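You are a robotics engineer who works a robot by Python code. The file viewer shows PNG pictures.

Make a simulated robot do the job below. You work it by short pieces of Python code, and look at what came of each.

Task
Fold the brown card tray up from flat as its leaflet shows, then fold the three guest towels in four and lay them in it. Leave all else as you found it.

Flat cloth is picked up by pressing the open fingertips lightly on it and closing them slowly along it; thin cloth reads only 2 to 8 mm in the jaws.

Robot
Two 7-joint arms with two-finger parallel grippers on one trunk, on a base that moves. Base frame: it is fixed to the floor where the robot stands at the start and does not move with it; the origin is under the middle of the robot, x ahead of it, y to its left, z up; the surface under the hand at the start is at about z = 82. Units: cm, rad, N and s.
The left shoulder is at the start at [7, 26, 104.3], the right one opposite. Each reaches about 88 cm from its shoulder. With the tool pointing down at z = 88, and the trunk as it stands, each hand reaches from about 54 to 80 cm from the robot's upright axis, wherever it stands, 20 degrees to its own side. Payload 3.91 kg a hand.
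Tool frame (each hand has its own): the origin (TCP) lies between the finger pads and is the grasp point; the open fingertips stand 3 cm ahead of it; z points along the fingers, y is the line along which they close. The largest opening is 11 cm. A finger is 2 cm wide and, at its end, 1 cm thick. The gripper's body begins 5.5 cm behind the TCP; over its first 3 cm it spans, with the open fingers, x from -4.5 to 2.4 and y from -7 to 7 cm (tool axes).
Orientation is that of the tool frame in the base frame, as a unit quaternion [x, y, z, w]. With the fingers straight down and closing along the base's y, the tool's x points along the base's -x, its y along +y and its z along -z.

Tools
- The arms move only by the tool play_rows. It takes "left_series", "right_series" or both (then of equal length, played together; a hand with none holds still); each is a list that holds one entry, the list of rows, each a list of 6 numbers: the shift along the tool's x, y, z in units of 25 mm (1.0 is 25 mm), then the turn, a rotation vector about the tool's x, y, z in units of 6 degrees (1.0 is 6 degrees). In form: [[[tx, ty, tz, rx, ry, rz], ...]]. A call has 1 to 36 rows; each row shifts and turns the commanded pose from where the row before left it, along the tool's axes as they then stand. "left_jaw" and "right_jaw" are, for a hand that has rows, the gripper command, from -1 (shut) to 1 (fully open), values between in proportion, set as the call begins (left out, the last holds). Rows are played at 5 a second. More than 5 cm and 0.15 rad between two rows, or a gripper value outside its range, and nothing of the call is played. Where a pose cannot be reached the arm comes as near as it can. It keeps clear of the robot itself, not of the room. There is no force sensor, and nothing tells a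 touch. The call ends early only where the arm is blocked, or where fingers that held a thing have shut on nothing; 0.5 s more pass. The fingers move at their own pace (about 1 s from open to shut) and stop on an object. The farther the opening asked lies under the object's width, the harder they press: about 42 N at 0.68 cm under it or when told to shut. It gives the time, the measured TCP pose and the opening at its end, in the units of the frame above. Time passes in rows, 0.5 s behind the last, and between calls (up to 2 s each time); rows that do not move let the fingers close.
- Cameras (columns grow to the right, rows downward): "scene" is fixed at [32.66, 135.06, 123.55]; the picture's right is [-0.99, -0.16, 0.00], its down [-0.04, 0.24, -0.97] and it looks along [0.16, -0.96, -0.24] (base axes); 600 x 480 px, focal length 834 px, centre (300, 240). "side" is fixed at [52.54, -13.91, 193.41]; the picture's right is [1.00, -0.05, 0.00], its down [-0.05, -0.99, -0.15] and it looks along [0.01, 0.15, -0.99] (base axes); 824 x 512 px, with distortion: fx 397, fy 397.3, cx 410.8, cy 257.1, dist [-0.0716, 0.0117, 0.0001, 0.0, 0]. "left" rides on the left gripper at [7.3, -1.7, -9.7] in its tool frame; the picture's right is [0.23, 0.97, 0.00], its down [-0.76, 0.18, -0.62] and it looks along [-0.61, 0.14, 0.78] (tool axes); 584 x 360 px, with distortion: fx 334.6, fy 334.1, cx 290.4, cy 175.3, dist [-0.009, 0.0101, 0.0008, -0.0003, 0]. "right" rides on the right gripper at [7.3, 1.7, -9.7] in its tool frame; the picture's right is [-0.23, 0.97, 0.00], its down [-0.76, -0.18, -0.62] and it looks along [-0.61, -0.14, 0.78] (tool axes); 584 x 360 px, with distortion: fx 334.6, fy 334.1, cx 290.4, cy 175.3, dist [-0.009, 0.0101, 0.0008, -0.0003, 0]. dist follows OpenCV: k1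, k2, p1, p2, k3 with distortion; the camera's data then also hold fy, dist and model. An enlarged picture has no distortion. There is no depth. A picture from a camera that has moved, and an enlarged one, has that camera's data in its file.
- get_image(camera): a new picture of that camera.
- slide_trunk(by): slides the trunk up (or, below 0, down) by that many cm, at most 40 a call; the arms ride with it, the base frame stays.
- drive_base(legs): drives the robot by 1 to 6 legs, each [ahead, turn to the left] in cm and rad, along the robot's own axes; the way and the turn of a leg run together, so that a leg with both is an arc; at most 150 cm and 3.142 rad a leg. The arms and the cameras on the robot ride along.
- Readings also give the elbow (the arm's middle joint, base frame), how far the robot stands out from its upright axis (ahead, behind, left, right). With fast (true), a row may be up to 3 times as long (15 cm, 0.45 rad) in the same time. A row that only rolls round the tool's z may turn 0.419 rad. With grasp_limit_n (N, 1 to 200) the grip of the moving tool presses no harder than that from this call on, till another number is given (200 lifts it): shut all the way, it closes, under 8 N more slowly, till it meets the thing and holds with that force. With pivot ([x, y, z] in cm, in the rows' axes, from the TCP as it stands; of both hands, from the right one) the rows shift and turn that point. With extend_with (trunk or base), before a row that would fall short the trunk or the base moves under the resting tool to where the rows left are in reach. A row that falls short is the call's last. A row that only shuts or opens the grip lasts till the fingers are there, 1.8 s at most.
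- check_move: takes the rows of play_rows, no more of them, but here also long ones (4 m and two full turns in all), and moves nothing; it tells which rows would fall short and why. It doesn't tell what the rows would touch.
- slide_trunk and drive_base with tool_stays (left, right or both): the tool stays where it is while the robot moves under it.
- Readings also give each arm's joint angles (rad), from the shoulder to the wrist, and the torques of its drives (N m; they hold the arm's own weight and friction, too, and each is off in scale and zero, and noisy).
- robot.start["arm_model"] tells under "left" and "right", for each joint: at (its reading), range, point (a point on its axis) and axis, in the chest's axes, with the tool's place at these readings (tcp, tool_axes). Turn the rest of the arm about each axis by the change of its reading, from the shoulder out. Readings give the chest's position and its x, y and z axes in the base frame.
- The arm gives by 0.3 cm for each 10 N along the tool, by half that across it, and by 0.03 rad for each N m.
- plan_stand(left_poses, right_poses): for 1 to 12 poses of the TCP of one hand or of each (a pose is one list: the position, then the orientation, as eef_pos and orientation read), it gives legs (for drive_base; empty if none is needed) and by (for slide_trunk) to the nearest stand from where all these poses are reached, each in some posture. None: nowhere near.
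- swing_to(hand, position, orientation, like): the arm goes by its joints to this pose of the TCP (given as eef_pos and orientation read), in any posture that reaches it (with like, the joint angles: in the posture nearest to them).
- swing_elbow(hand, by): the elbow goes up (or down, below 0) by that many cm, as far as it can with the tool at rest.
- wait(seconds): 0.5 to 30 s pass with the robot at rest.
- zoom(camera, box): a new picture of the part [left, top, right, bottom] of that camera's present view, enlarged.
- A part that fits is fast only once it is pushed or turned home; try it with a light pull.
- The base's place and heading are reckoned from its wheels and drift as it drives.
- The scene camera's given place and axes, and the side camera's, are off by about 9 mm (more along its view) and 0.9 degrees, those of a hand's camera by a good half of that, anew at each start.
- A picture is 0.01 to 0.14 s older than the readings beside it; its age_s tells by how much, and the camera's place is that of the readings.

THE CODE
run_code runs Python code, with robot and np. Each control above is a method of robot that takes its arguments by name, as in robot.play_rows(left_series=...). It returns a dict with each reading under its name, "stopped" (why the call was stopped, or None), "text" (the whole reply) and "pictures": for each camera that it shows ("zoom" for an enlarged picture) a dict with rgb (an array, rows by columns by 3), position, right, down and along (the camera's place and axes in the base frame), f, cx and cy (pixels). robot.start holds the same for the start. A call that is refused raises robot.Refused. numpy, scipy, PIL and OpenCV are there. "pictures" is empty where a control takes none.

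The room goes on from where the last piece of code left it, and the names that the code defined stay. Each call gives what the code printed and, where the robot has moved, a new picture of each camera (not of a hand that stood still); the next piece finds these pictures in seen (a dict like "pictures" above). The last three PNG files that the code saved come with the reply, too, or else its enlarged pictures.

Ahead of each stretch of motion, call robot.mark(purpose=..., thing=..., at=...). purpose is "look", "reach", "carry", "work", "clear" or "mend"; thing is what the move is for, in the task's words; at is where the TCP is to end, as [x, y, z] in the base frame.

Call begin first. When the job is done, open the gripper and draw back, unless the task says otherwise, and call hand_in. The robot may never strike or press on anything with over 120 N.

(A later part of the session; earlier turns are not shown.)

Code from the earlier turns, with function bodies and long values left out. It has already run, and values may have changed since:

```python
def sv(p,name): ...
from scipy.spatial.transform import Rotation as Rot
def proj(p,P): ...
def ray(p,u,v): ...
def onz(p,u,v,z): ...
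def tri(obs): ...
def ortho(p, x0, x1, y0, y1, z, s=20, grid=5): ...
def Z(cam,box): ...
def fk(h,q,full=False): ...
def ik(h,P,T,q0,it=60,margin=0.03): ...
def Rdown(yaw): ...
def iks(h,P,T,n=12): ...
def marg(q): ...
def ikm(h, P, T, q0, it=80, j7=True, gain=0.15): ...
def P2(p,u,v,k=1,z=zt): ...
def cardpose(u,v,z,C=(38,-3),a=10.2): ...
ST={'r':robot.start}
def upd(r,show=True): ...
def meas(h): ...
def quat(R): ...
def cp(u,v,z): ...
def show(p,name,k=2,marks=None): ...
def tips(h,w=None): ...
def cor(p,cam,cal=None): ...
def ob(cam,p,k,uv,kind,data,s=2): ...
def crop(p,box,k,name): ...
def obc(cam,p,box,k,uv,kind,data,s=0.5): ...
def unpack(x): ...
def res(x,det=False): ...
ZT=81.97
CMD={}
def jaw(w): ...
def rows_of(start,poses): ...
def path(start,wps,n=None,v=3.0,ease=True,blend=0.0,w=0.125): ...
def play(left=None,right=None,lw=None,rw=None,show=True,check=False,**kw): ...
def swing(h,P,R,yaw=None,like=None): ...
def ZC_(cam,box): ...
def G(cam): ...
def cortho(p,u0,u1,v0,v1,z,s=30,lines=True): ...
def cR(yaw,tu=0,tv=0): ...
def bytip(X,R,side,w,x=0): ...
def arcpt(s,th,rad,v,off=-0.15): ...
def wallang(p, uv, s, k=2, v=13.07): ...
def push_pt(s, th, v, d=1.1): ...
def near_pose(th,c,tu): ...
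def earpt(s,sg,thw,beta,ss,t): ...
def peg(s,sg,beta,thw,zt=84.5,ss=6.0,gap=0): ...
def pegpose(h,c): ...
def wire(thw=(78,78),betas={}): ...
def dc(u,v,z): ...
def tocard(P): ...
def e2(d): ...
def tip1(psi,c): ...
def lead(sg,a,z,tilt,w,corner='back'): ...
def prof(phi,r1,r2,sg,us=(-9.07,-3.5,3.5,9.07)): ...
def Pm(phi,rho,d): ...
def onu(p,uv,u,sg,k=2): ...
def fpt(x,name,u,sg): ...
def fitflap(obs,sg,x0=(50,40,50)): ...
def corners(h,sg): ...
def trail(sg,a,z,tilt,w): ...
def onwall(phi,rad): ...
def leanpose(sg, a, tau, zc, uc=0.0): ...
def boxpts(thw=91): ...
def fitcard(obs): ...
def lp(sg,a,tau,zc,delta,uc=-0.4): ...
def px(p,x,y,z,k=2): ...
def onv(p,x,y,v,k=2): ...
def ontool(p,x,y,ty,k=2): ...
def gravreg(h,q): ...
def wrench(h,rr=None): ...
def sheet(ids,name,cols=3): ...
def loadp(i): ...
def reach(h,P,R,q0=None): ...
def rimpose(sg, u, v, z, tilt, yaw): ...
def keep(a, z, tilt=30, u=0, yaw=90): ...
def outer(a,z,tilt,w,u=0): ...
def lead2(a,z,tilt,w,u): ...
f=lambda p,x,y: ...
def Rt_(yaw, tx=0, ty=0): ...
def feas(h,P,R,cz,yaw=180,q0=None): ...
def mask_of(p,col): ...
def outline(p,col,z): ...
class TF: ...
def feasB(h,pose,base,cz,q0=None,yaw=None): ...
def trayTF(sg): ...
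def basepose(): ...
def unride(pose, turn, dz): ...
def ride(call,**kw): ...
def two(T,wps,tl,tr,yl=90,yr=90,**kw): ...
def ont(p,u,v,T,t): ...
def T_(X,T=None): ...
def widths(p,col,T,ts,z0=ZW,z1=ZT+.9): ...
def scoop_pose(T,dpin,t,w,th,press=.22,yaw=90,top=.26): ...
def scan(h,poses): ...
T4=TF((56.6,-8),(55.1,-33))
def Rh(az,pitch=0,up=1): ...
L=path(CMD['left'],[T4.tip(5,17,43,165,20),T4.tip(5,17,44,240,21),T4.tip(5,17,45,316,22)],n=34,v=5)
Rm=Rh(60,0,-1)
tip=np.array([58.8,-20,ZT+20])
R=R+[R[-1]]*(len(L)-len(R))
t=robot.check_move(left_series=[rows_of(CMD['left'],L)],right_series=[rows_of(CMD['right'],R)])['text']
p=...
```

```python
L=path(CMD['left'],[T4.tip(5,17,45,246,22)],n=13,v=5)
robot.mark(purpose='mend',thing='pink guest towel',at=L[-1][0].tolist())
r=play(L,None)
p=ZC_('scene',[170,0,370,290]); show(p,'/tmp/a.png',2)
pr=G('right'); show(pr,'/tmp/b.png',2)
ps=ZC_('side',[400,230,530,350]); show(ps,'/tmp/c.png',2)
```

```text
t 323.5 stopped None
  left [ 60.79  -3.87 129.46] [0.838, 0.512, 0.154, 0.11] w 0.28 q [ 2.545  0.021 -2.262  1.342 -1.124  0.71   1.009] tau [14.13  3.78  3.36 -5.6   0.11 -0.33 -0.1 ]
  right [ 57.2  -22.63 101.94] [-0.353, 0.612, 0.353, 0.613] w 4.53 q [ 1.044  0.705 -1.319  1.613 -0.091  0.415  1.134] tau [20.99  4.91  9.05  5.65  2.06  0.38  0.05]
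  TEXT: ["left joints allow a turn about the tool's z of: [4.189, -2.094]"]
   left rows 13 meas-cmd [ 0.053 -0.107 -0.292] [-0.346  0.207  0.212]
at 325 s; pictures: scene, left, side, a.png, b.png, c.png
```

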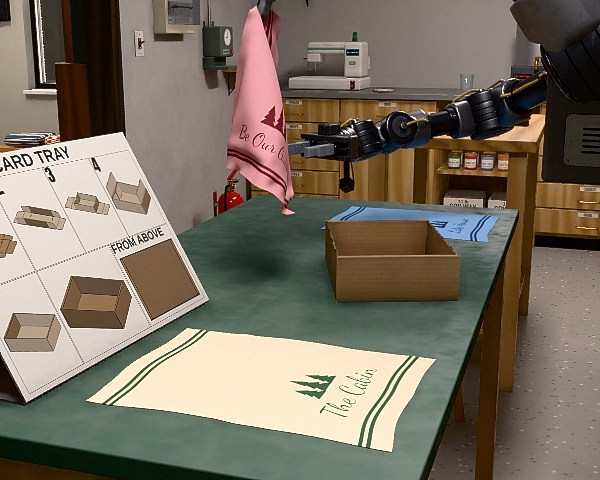

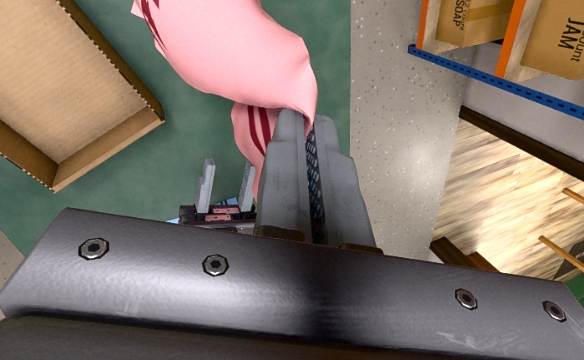

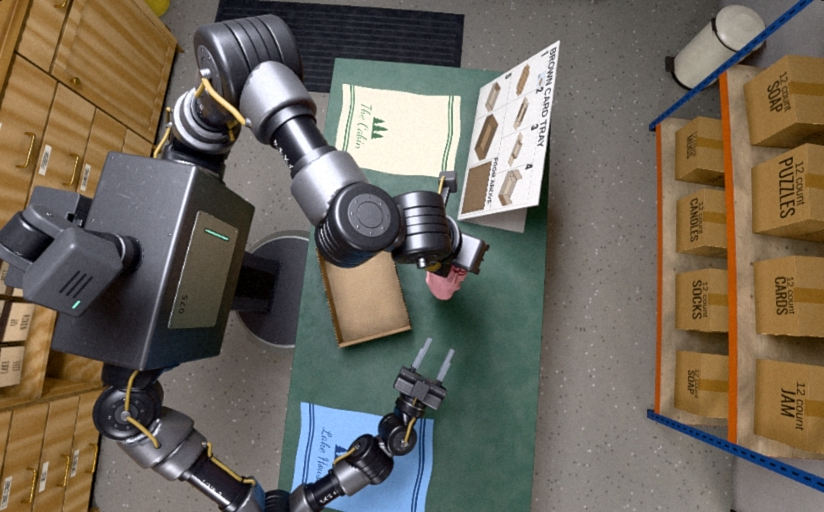

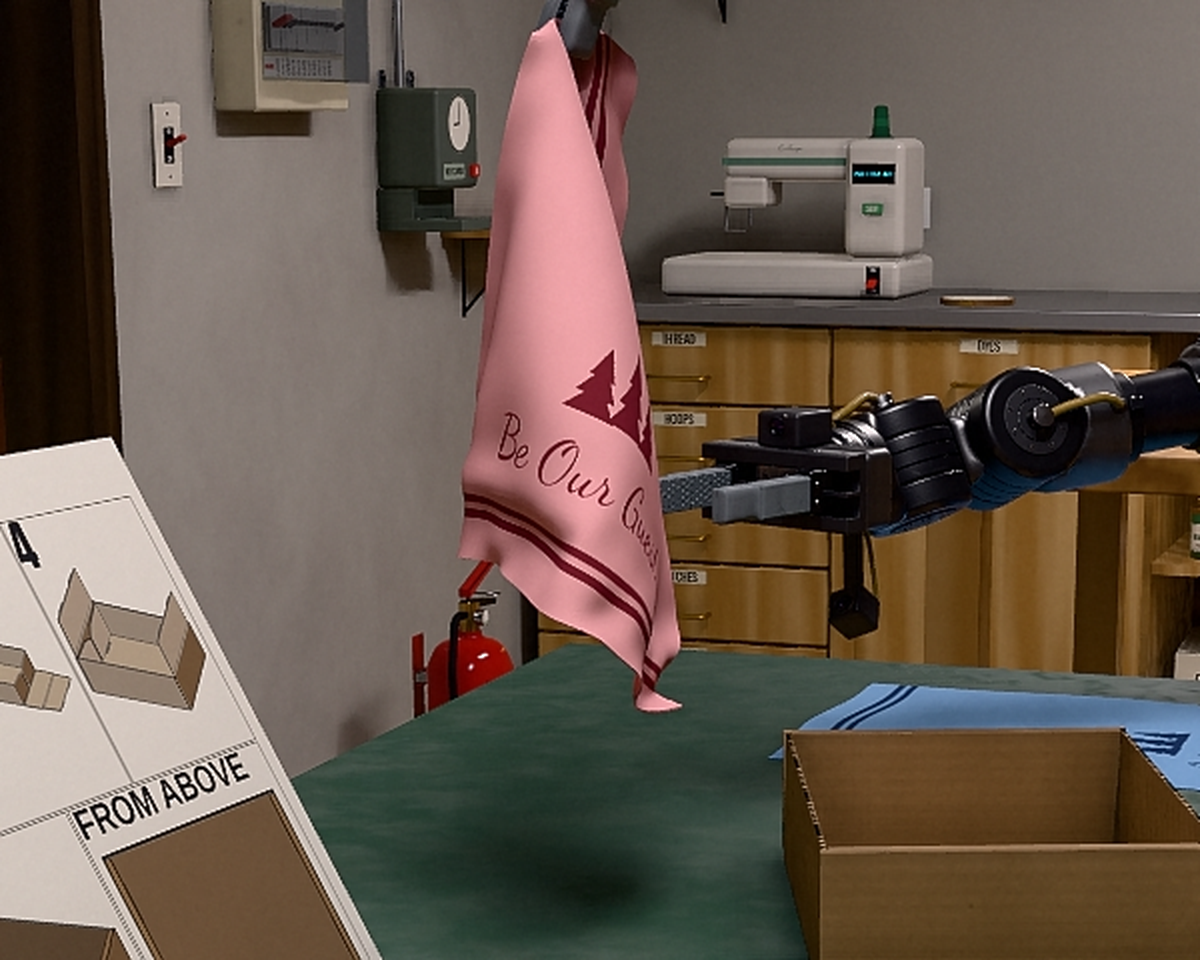

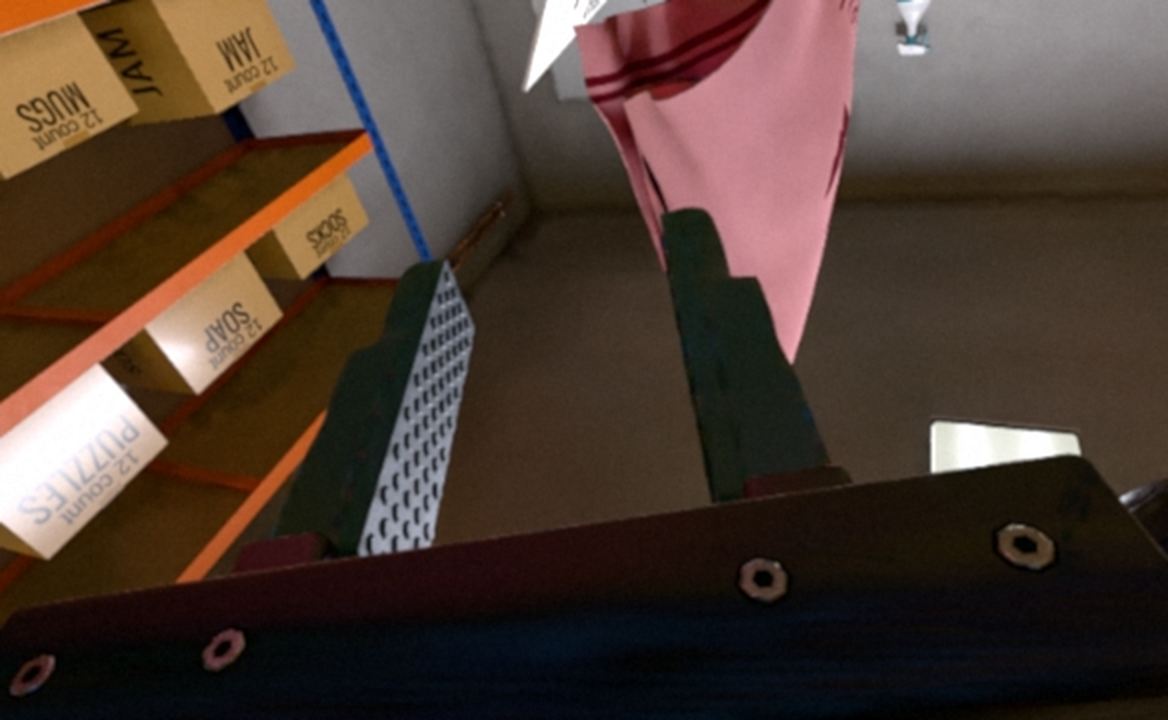

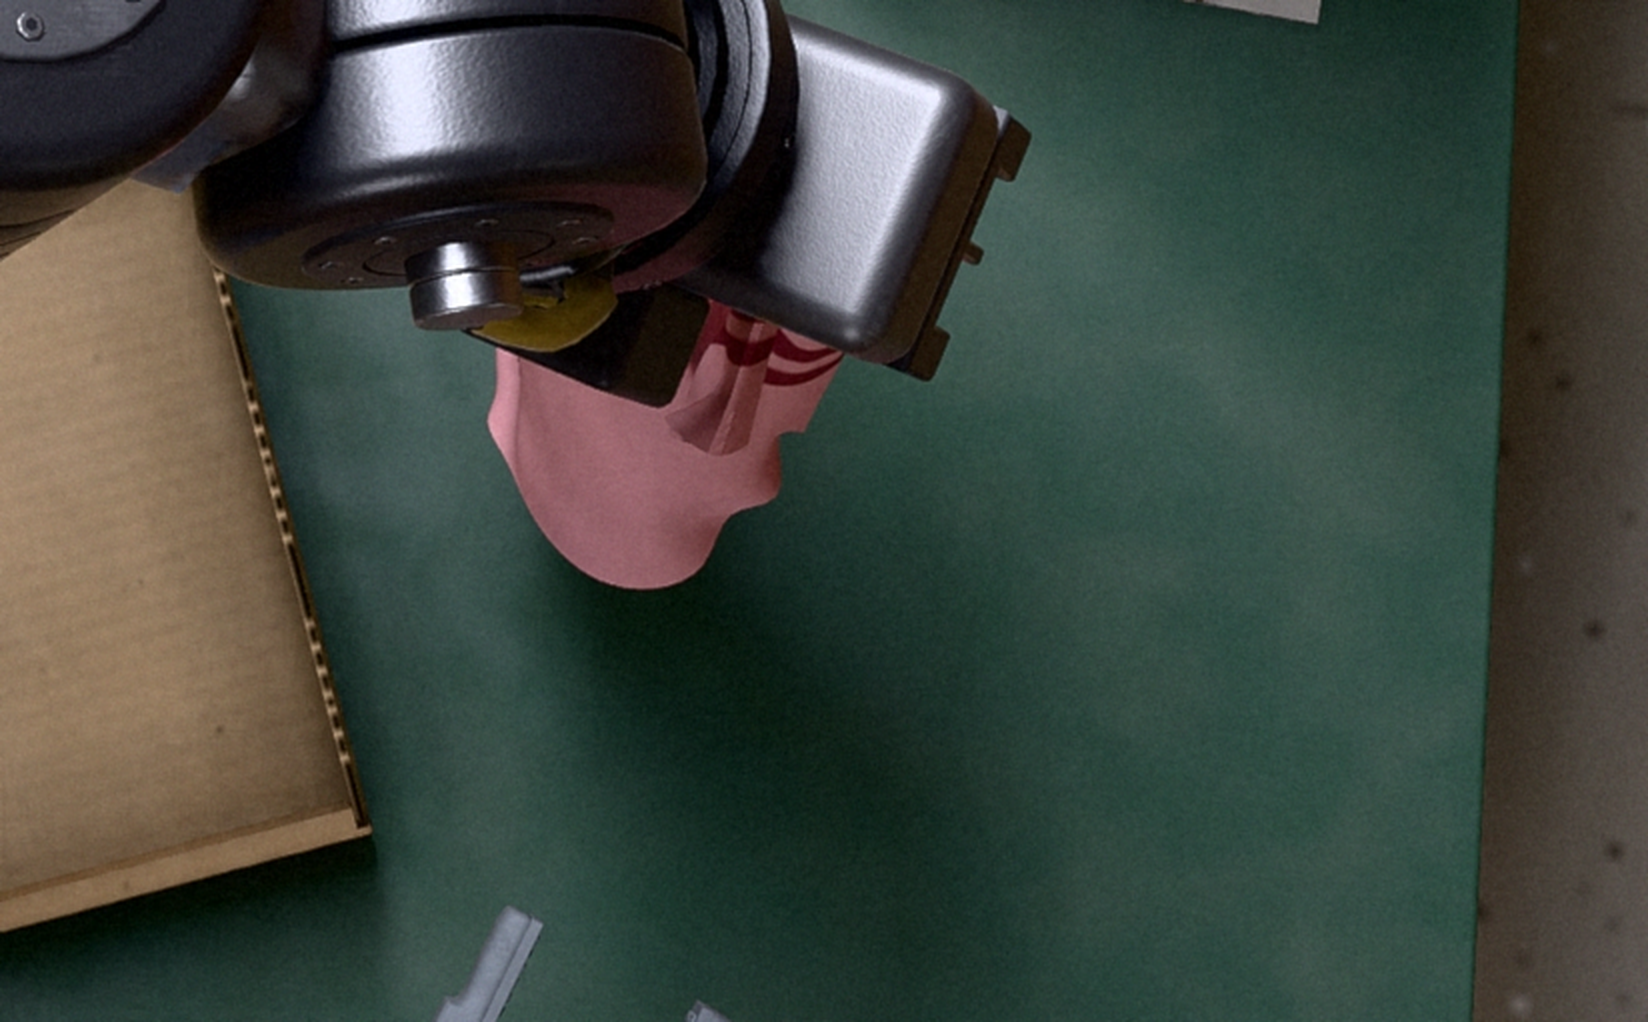

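```python
pa=ZC_('scene',[215,120,295,190]); show(pa,'/tmp/a.png',2)
q=ZC_('right',[265,0,405,90]); show(q,'/tmp/b.png',2)
```

```text
at 325 s; pictures: a.png, b.png
```

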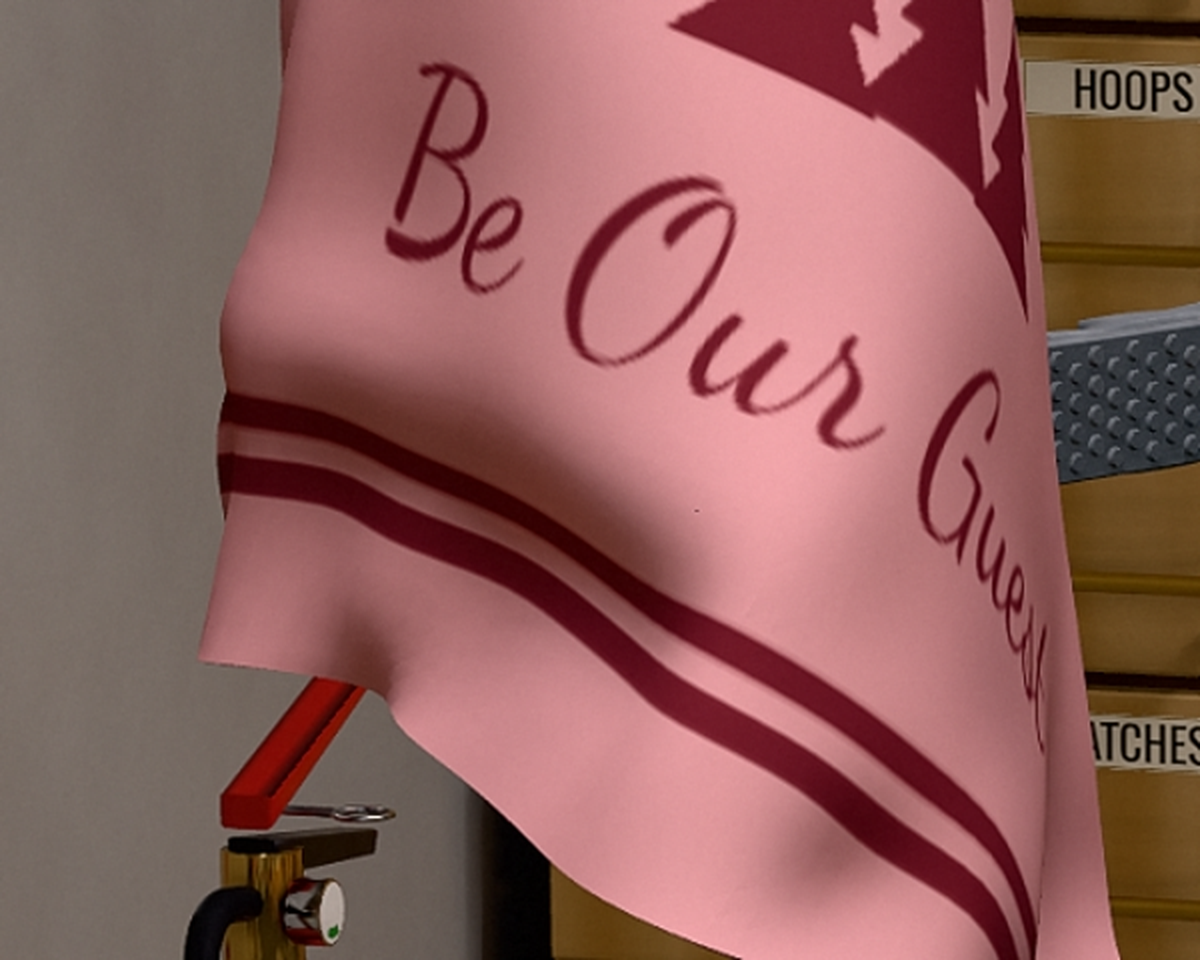

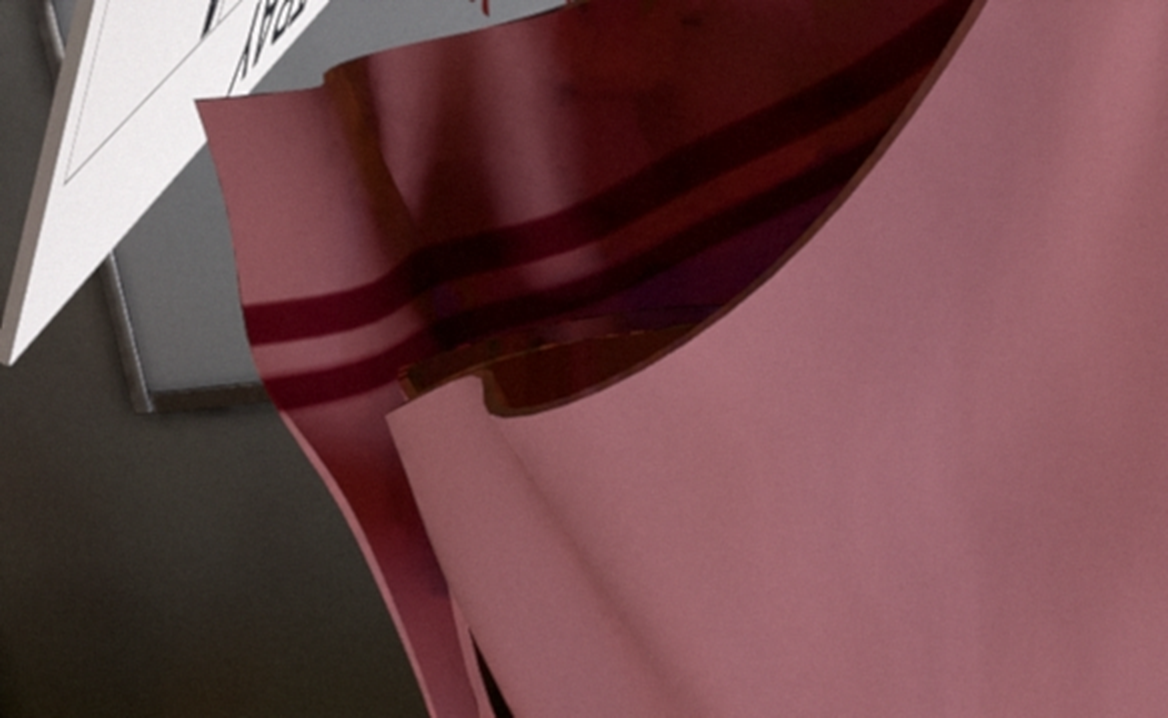

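```python
for a,b,n in [((199,659),(195,100),'C1'),((220,492),(245,308),'outer stripe'),((228,392),(283,411),'inner stripe'),((385,697),(325,75),'hem kink')]:
    X,e=tri([f(pa,*a),f(q,*b)]); print(n,X-[0,0,ZT],e)
# other lobe
X,e=tri([f(ps,778,490),f(q,388,415)]); print('lobe',X-[0,0,ZT],e)
X,e=tri([f(ps,725,520),f(q,495,410)]); print('lobe2',X-[0,0,ZT],e)
P,Rm=meas('left'); print(P+3*Rm[:,2]-[0,0,ZT])
for x,y in [(640,588),(490,425),(805,432),(843,355)]: print([px(ps,x,y,ZT+h).round(1) for h in (15,20)])
```

```text
C1 [67.844 -3.552 19.122] [0.04, 0.04]
outer stripe [67.592 -3.846 21.237] [0.0, 0.0]
inner stripe [67.443 -3.749 22.488] [0.02, 0.02]
hem kink [65.647 -4.434 18.673] [0.08, 0.08]
lobe [63.611 -8.087 20.894] [0.1, 0.1]
lobe2 [62.132 -8.776 20.62 ] [0.12, 0.12]
[61.902 -3.95  44.705]
[array([ 60.3, -10.3,  97. ]), array([ 59.9, -10.5, 102. ])]
[array([56.3, -5.4, 97. ]), array([ 56.1,  -5.8, 102. ])]
[array([65.3, -6.2, 97. ]), array([ 64.7,  -6.6, 102. ])]
[array([66.6, -4. , 97. ]), array([ 65.9,  -4.5, 102. ])]
at 325 s; pictures: none, as the robot has not moved
```

```python
R0=CMD['left'][1]; tip0=CMD['left'][0]+3*R0[:,2]; print(tip0)
def turned(a,tip): Rm=Rot.from_euler('z',a,degrees=True).as_matrix()@R0; return (np.array(tip)-3*Rm[:,2],Rm)
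for tip in ([62,-4,ZT+45],[60,-3,ZT+43],[58,-2,ZT+43],[58,0,ZT+42]):
    scan('left',[turned(a,tip) for a in (-30,-60,-90,-110)])
```

```text
[ 61.859  -3.83  126.97 ]
['0.0/0.38/j5', '0.0/0.43/j5', '0.0/0.33/j3', '0.0/0.12/j3']
['0.0/0.39/j5', '0.0/0.44/j5', '0.0/0.43/j3', '0.0/0.28/j3']
['0.0/0.38/j5', '0.0/0.44/j5', '0.0/0.46/j5', '0.0/0.35/j3']
['0.0/0.38/j5', '0.0/0.43/j5', '0.0/0.45/j5', '0.0/0.36/j3']
at 325 s; pictures: none, as the robot has not moved
```

```python
tip1=np.array([60.5,-3,ZT+44.5])
L=path(CMD['left'],[turned(a,tip0+(tip1-tip0)*a/-105) for a in (-35,-70,-105)],n=17,v=5)
t=robot.check_move(left_series=[rows_of(CMD['left'],L)])['text']; print(t)
if t.startswith('every'):
    robot.mark(purpose='mend',thing='pink guest towel',at=L[-1][0].tolist())
    r=play(L,None)
    p=ZC_('scene',[170,0,370,290]); show(p,'/tmp/a.png',2)
    pr=G('right'); show(pr,'/tmp/b.png',2)
    ps=ZC_('side',[400,250,510,340]); show(ps,'/tmp/c.png',2)
```

```text
every row is in reach
t 329.0 stopped None
  left [ 60.84  -2.13 129.01] [0.916, -0.353, 0.007, 0.19] w 0.28 q [ 2.464  0.183 -2.435  1.215 -0.621  1.246 -0.634] tau [15.76  1.3   4.5  -5.26  0.64 -0.09 -0.07]
  right [ 57.17 -22.65 101.96] [-0.353, 0.612, 0.353, 0.613] w 4.53 q [ 1.042  0.705 -1.319  1.611 -0.091  0.415  1.133] tau [21.19  4.95  9.13  5.5   2.04  0.39  0.06]
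  TEXT: ["left joints allow a turn about the tool's z of: [2.443, -4.189]"]
   left rows 17 meas-cmd [-0.015 -0.196 -0.242] [0.171 0.264 0.224]
at 330 s; pictures: scene, left, side, a.png, b.png, c.png
```

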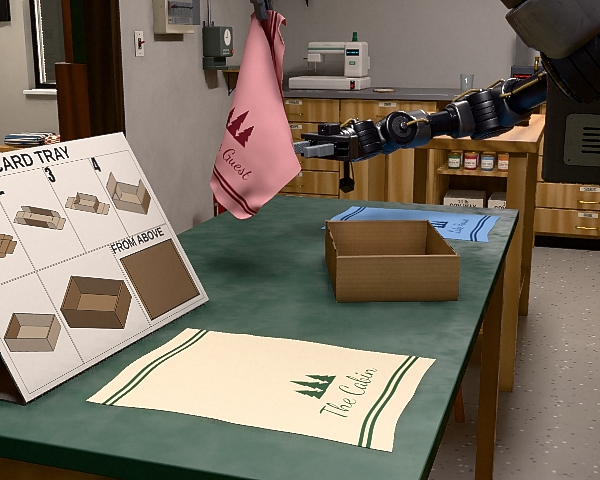

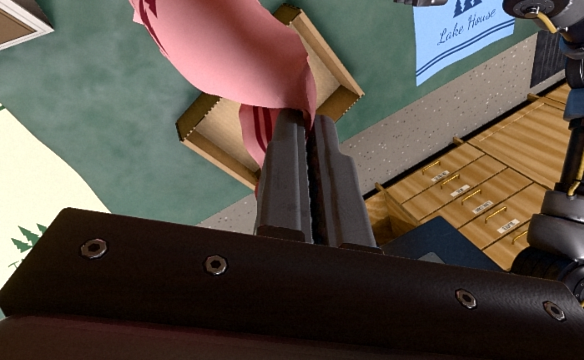

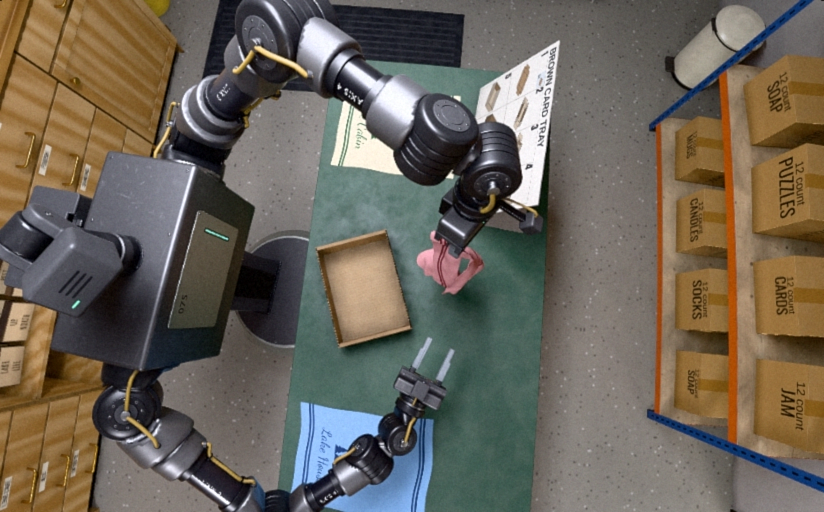

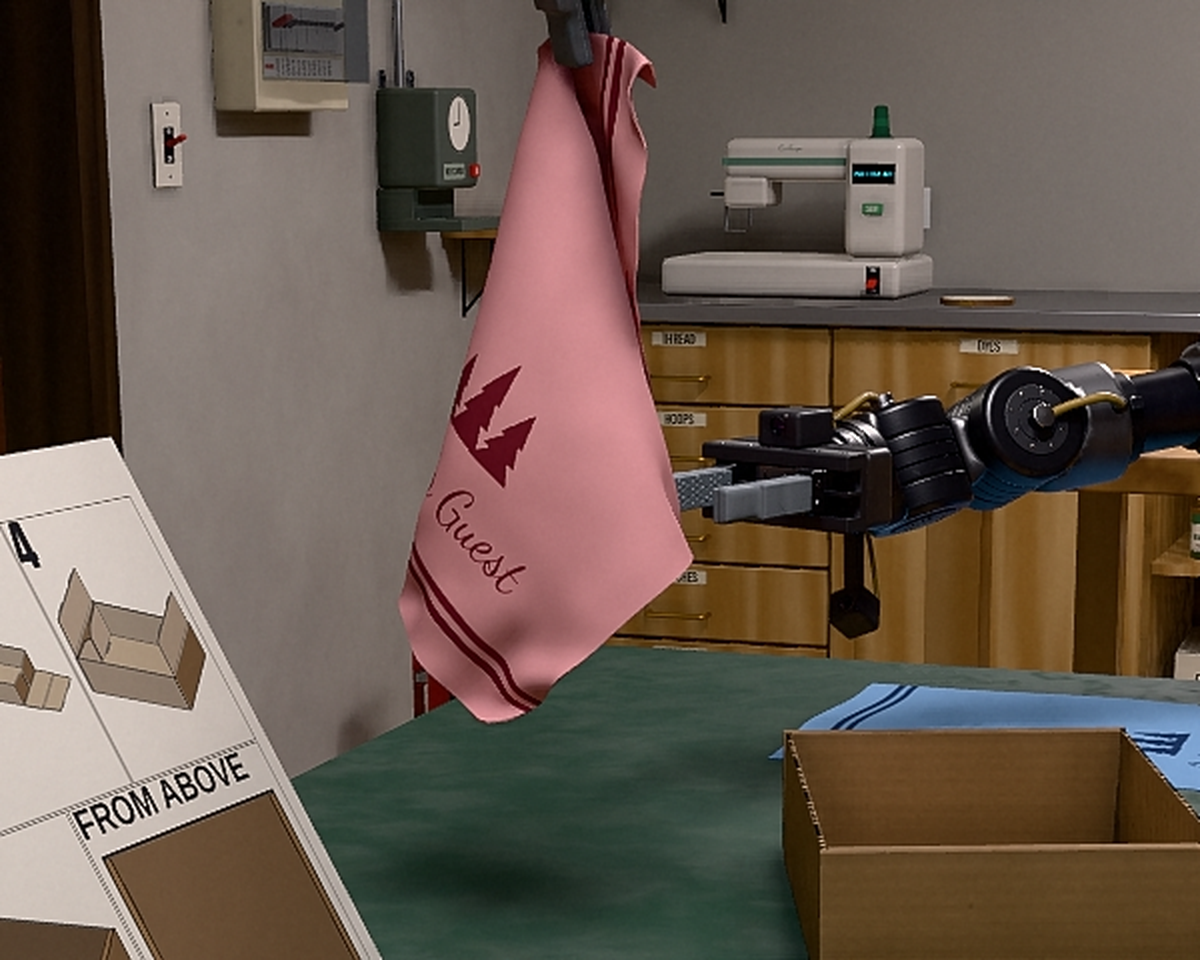

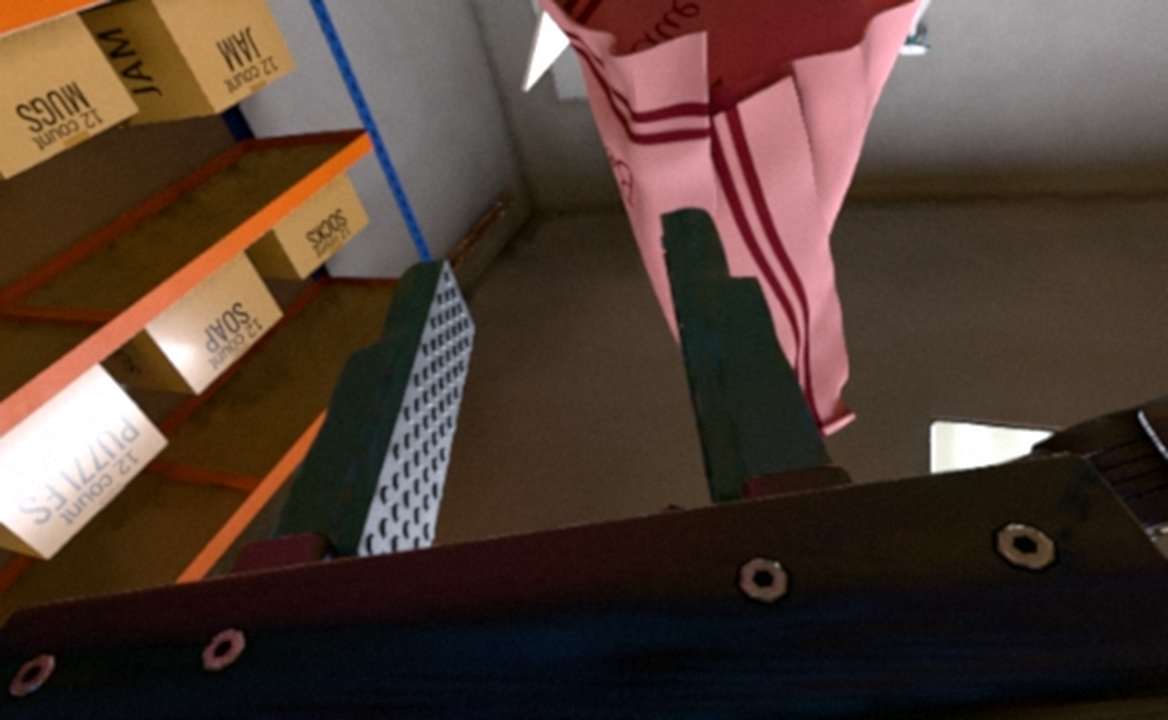

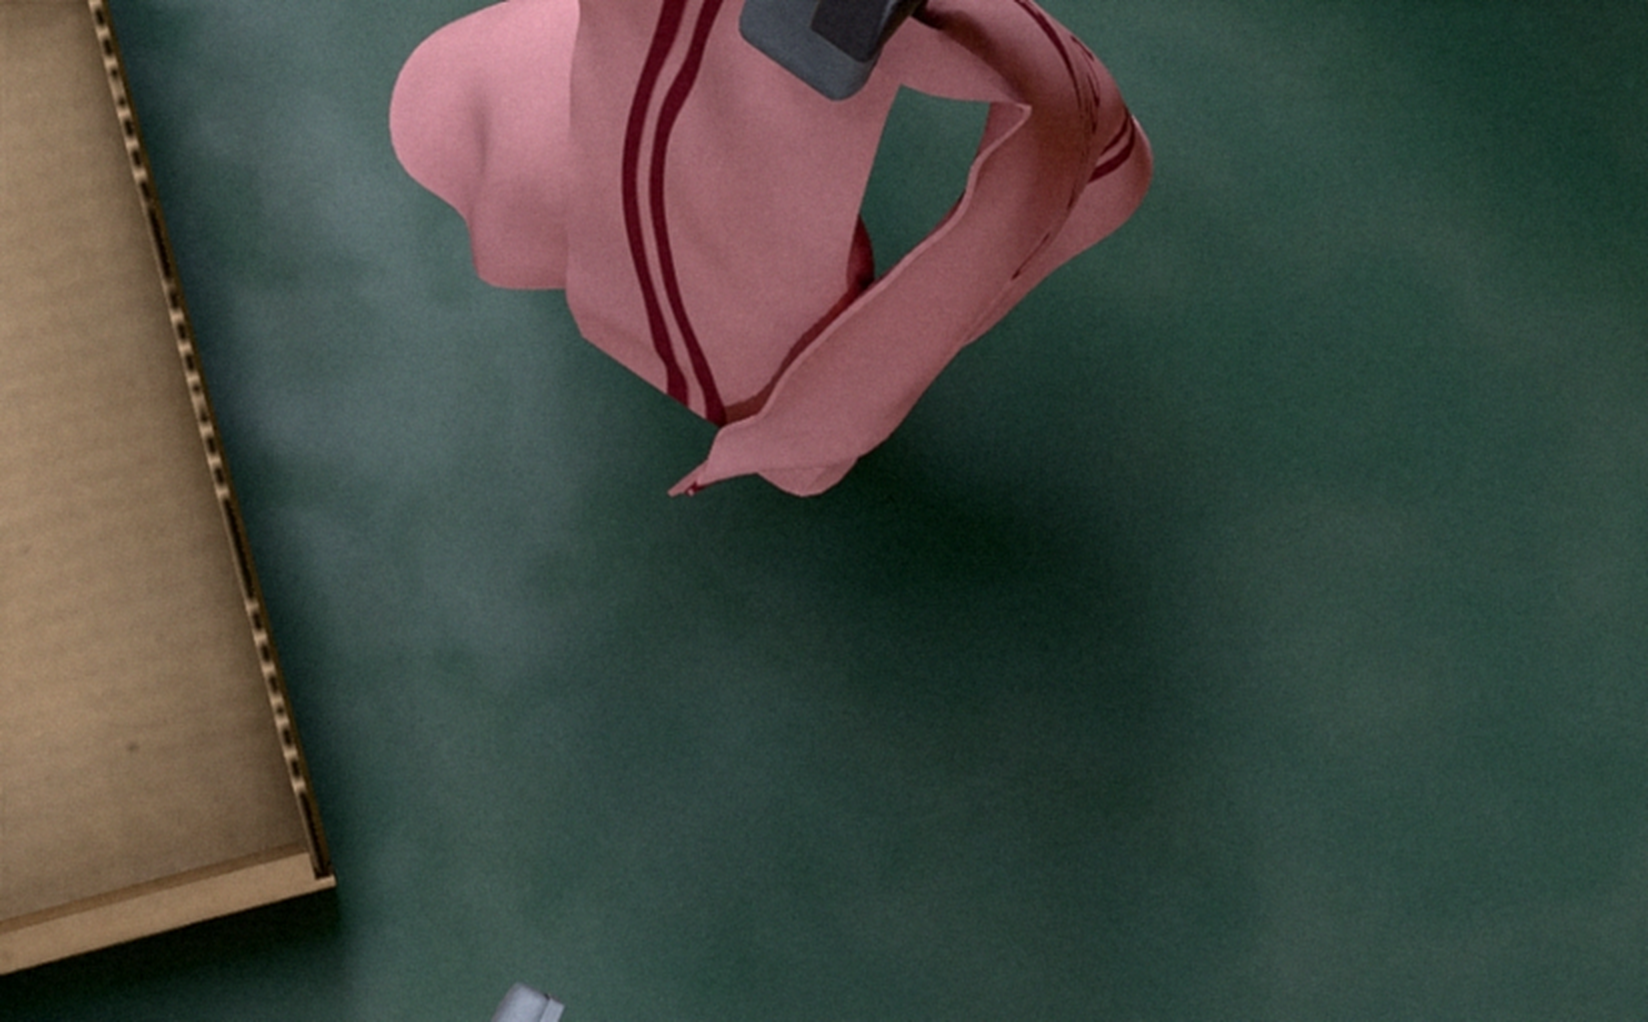

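```python
q=ZC_('right',[285,0,425,90]); show(q,'/tmp/a.png',2)
ps=ZC_('side',[430,275,475,303]); show(ps,'/tmp/b.png',2)
```

```text
at 330 s; pictures: a.png, b.png
```

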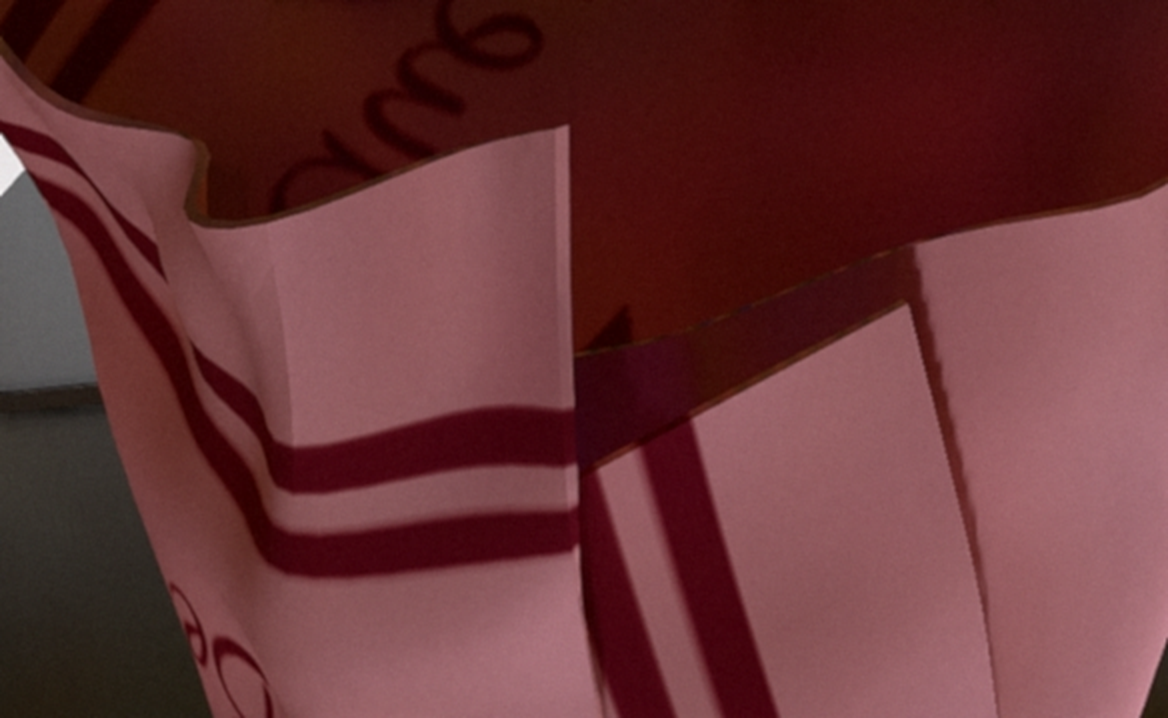

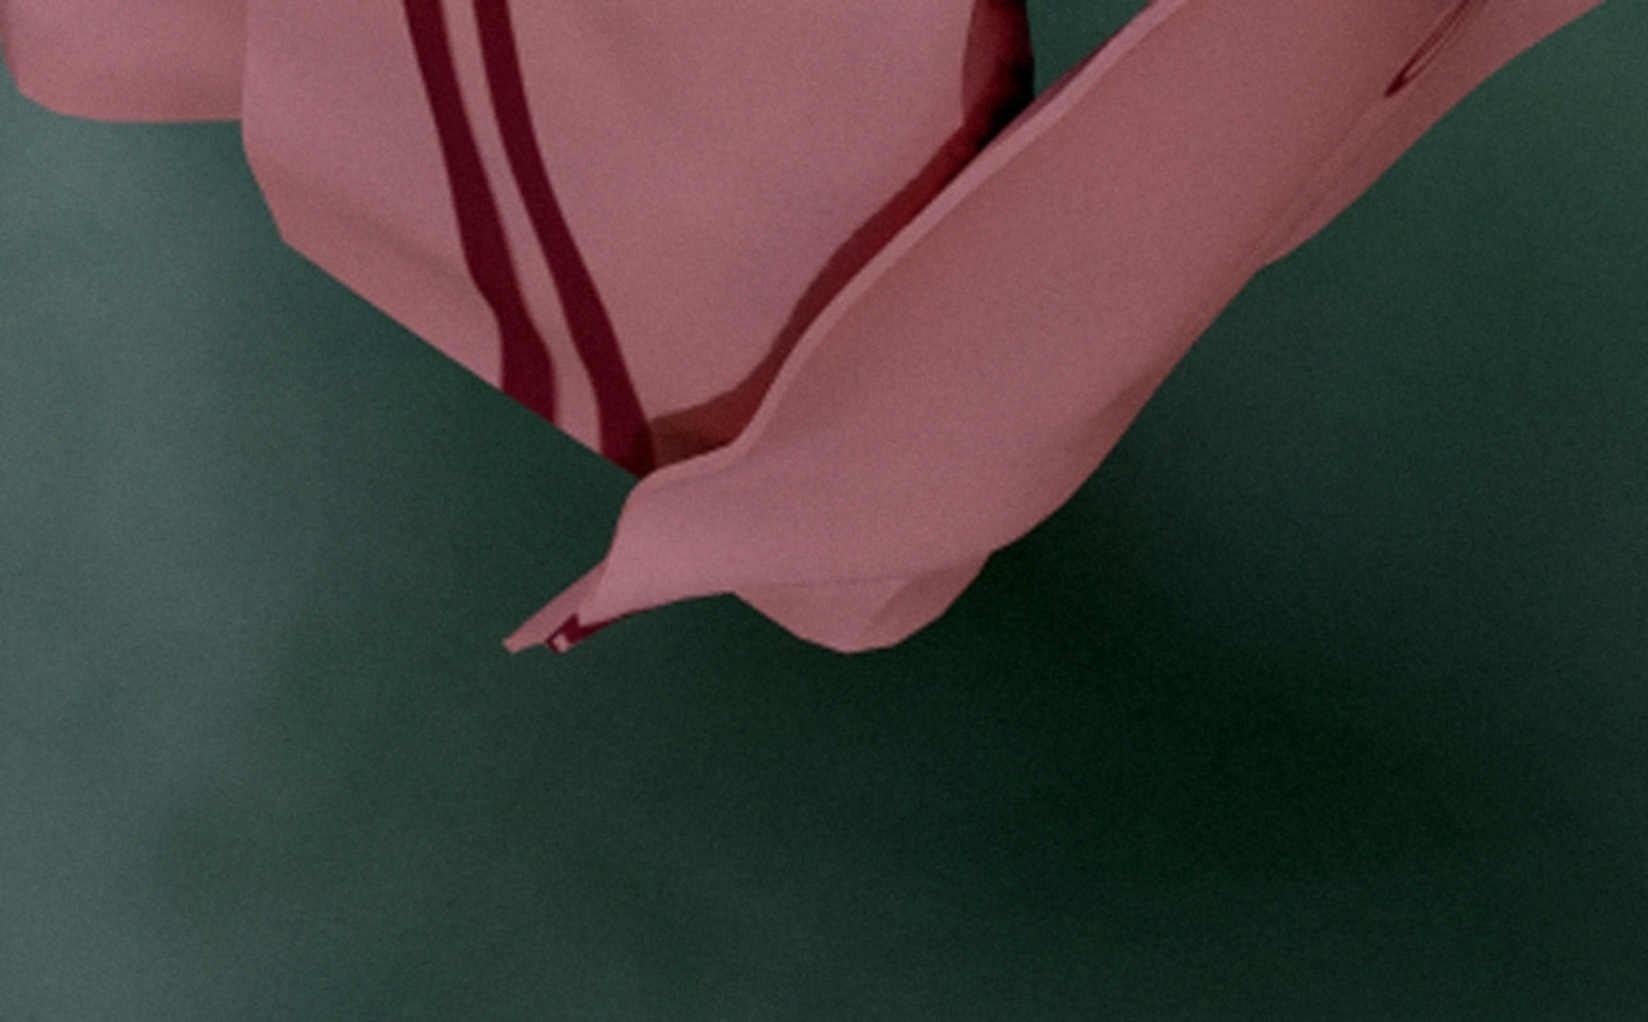

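```python
for a,b,n in [((508,646),(565,125),'C1'),((557,648),(573,410),'stripe out'),((578,615),(577,550),'stripe in'),((850,652),(215,222),'kink'),((285,240),(908,304),'C3'),((502,392),(692,417),'C3 stripe'),((600,455),(598,468),'C3 stripe2')]:
    X,e=tri([f(ps,*a),f(q,*b)]); print(n,X-[0,0,ZT],e)
```

```text
C1 [59.544 -9.037 18.296] [0.09, 0.09]
stripe out [59.721 -9.175 20.53 ] [0.13, 0.13]
stripe in [59.842 -9.016 21.824] [0.08, 0.08]
kink [62.417 -9.364 18.683] [0.1, 0.1]
C3 [57.829 -5.904 20.948] [0.08, 0.08]
C3 stripe [59.403 -7.224 21.386] [0.09, 0.09]
C3 stripe2 [60.112 -7.774 21.61 ] [0.09, 0.09]
at 330 s; pictures: none, as the robot has not moved
```

```python
Rm=Rh(35,0,-1); u=Rm[:,2]; lft=np.array([-u[1],u[0],0])
tg=np.array([59.55,-9.05,ZT+19.7])+2.9*u-.9*lft
R=path(CMD['right'],[(tg-7*u-3*u,Rm),(tg-3*u,Rm)],v=1.8,w=.1,blend=1.5)
t=robot.check_move(right_series=[rows_of(CMD['right'],R)])['text']; print(t,len(R))
if t.startswith('every'):
    robot.mark(purpose='reach',thing='pink guest towel',at=R[-1][0].tolist())
    r=play(None,R,None,5.4)
    pr=G('right'); show(pr,'/tmp/a.png',2)
    ps=ZC_('side',[410,260,490,320]); show(ps,'/tmp/b.png',2)
```

```text
every row is in reach 13
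t 332.8 stopped None
  left [ 60.87  -2.11 128.99] [0.916, -0.352, 0.007, 0.191] w 0.28 q [ 2.463  0.185 -2.433  1.216 -0.621  1.243 -0.632] tau [15.98  0.99  4.48 -5.42  0.62  0.06 -0.08]
  right [ 59.97  -9.86 101.69] [-0.211, 0.675, 0.21, 0.675] w 5.42 q [ 0.89   0.391 -1.297  1.778  0.175 -0.394  0.899] tau [20.36  1.05  8.25  7.08  1.74  0.53  0.07]
  TEXT: ["right joints allow a turn about the tool's z of: [2.618, -4.363]"]
   right rows 13 meas-cmd [-0.014 -0.015  0.02 ] [-0.077 -0.024 -0.36 ]
at 333 s; pictures: scene, right, side, a.png, b.png
```

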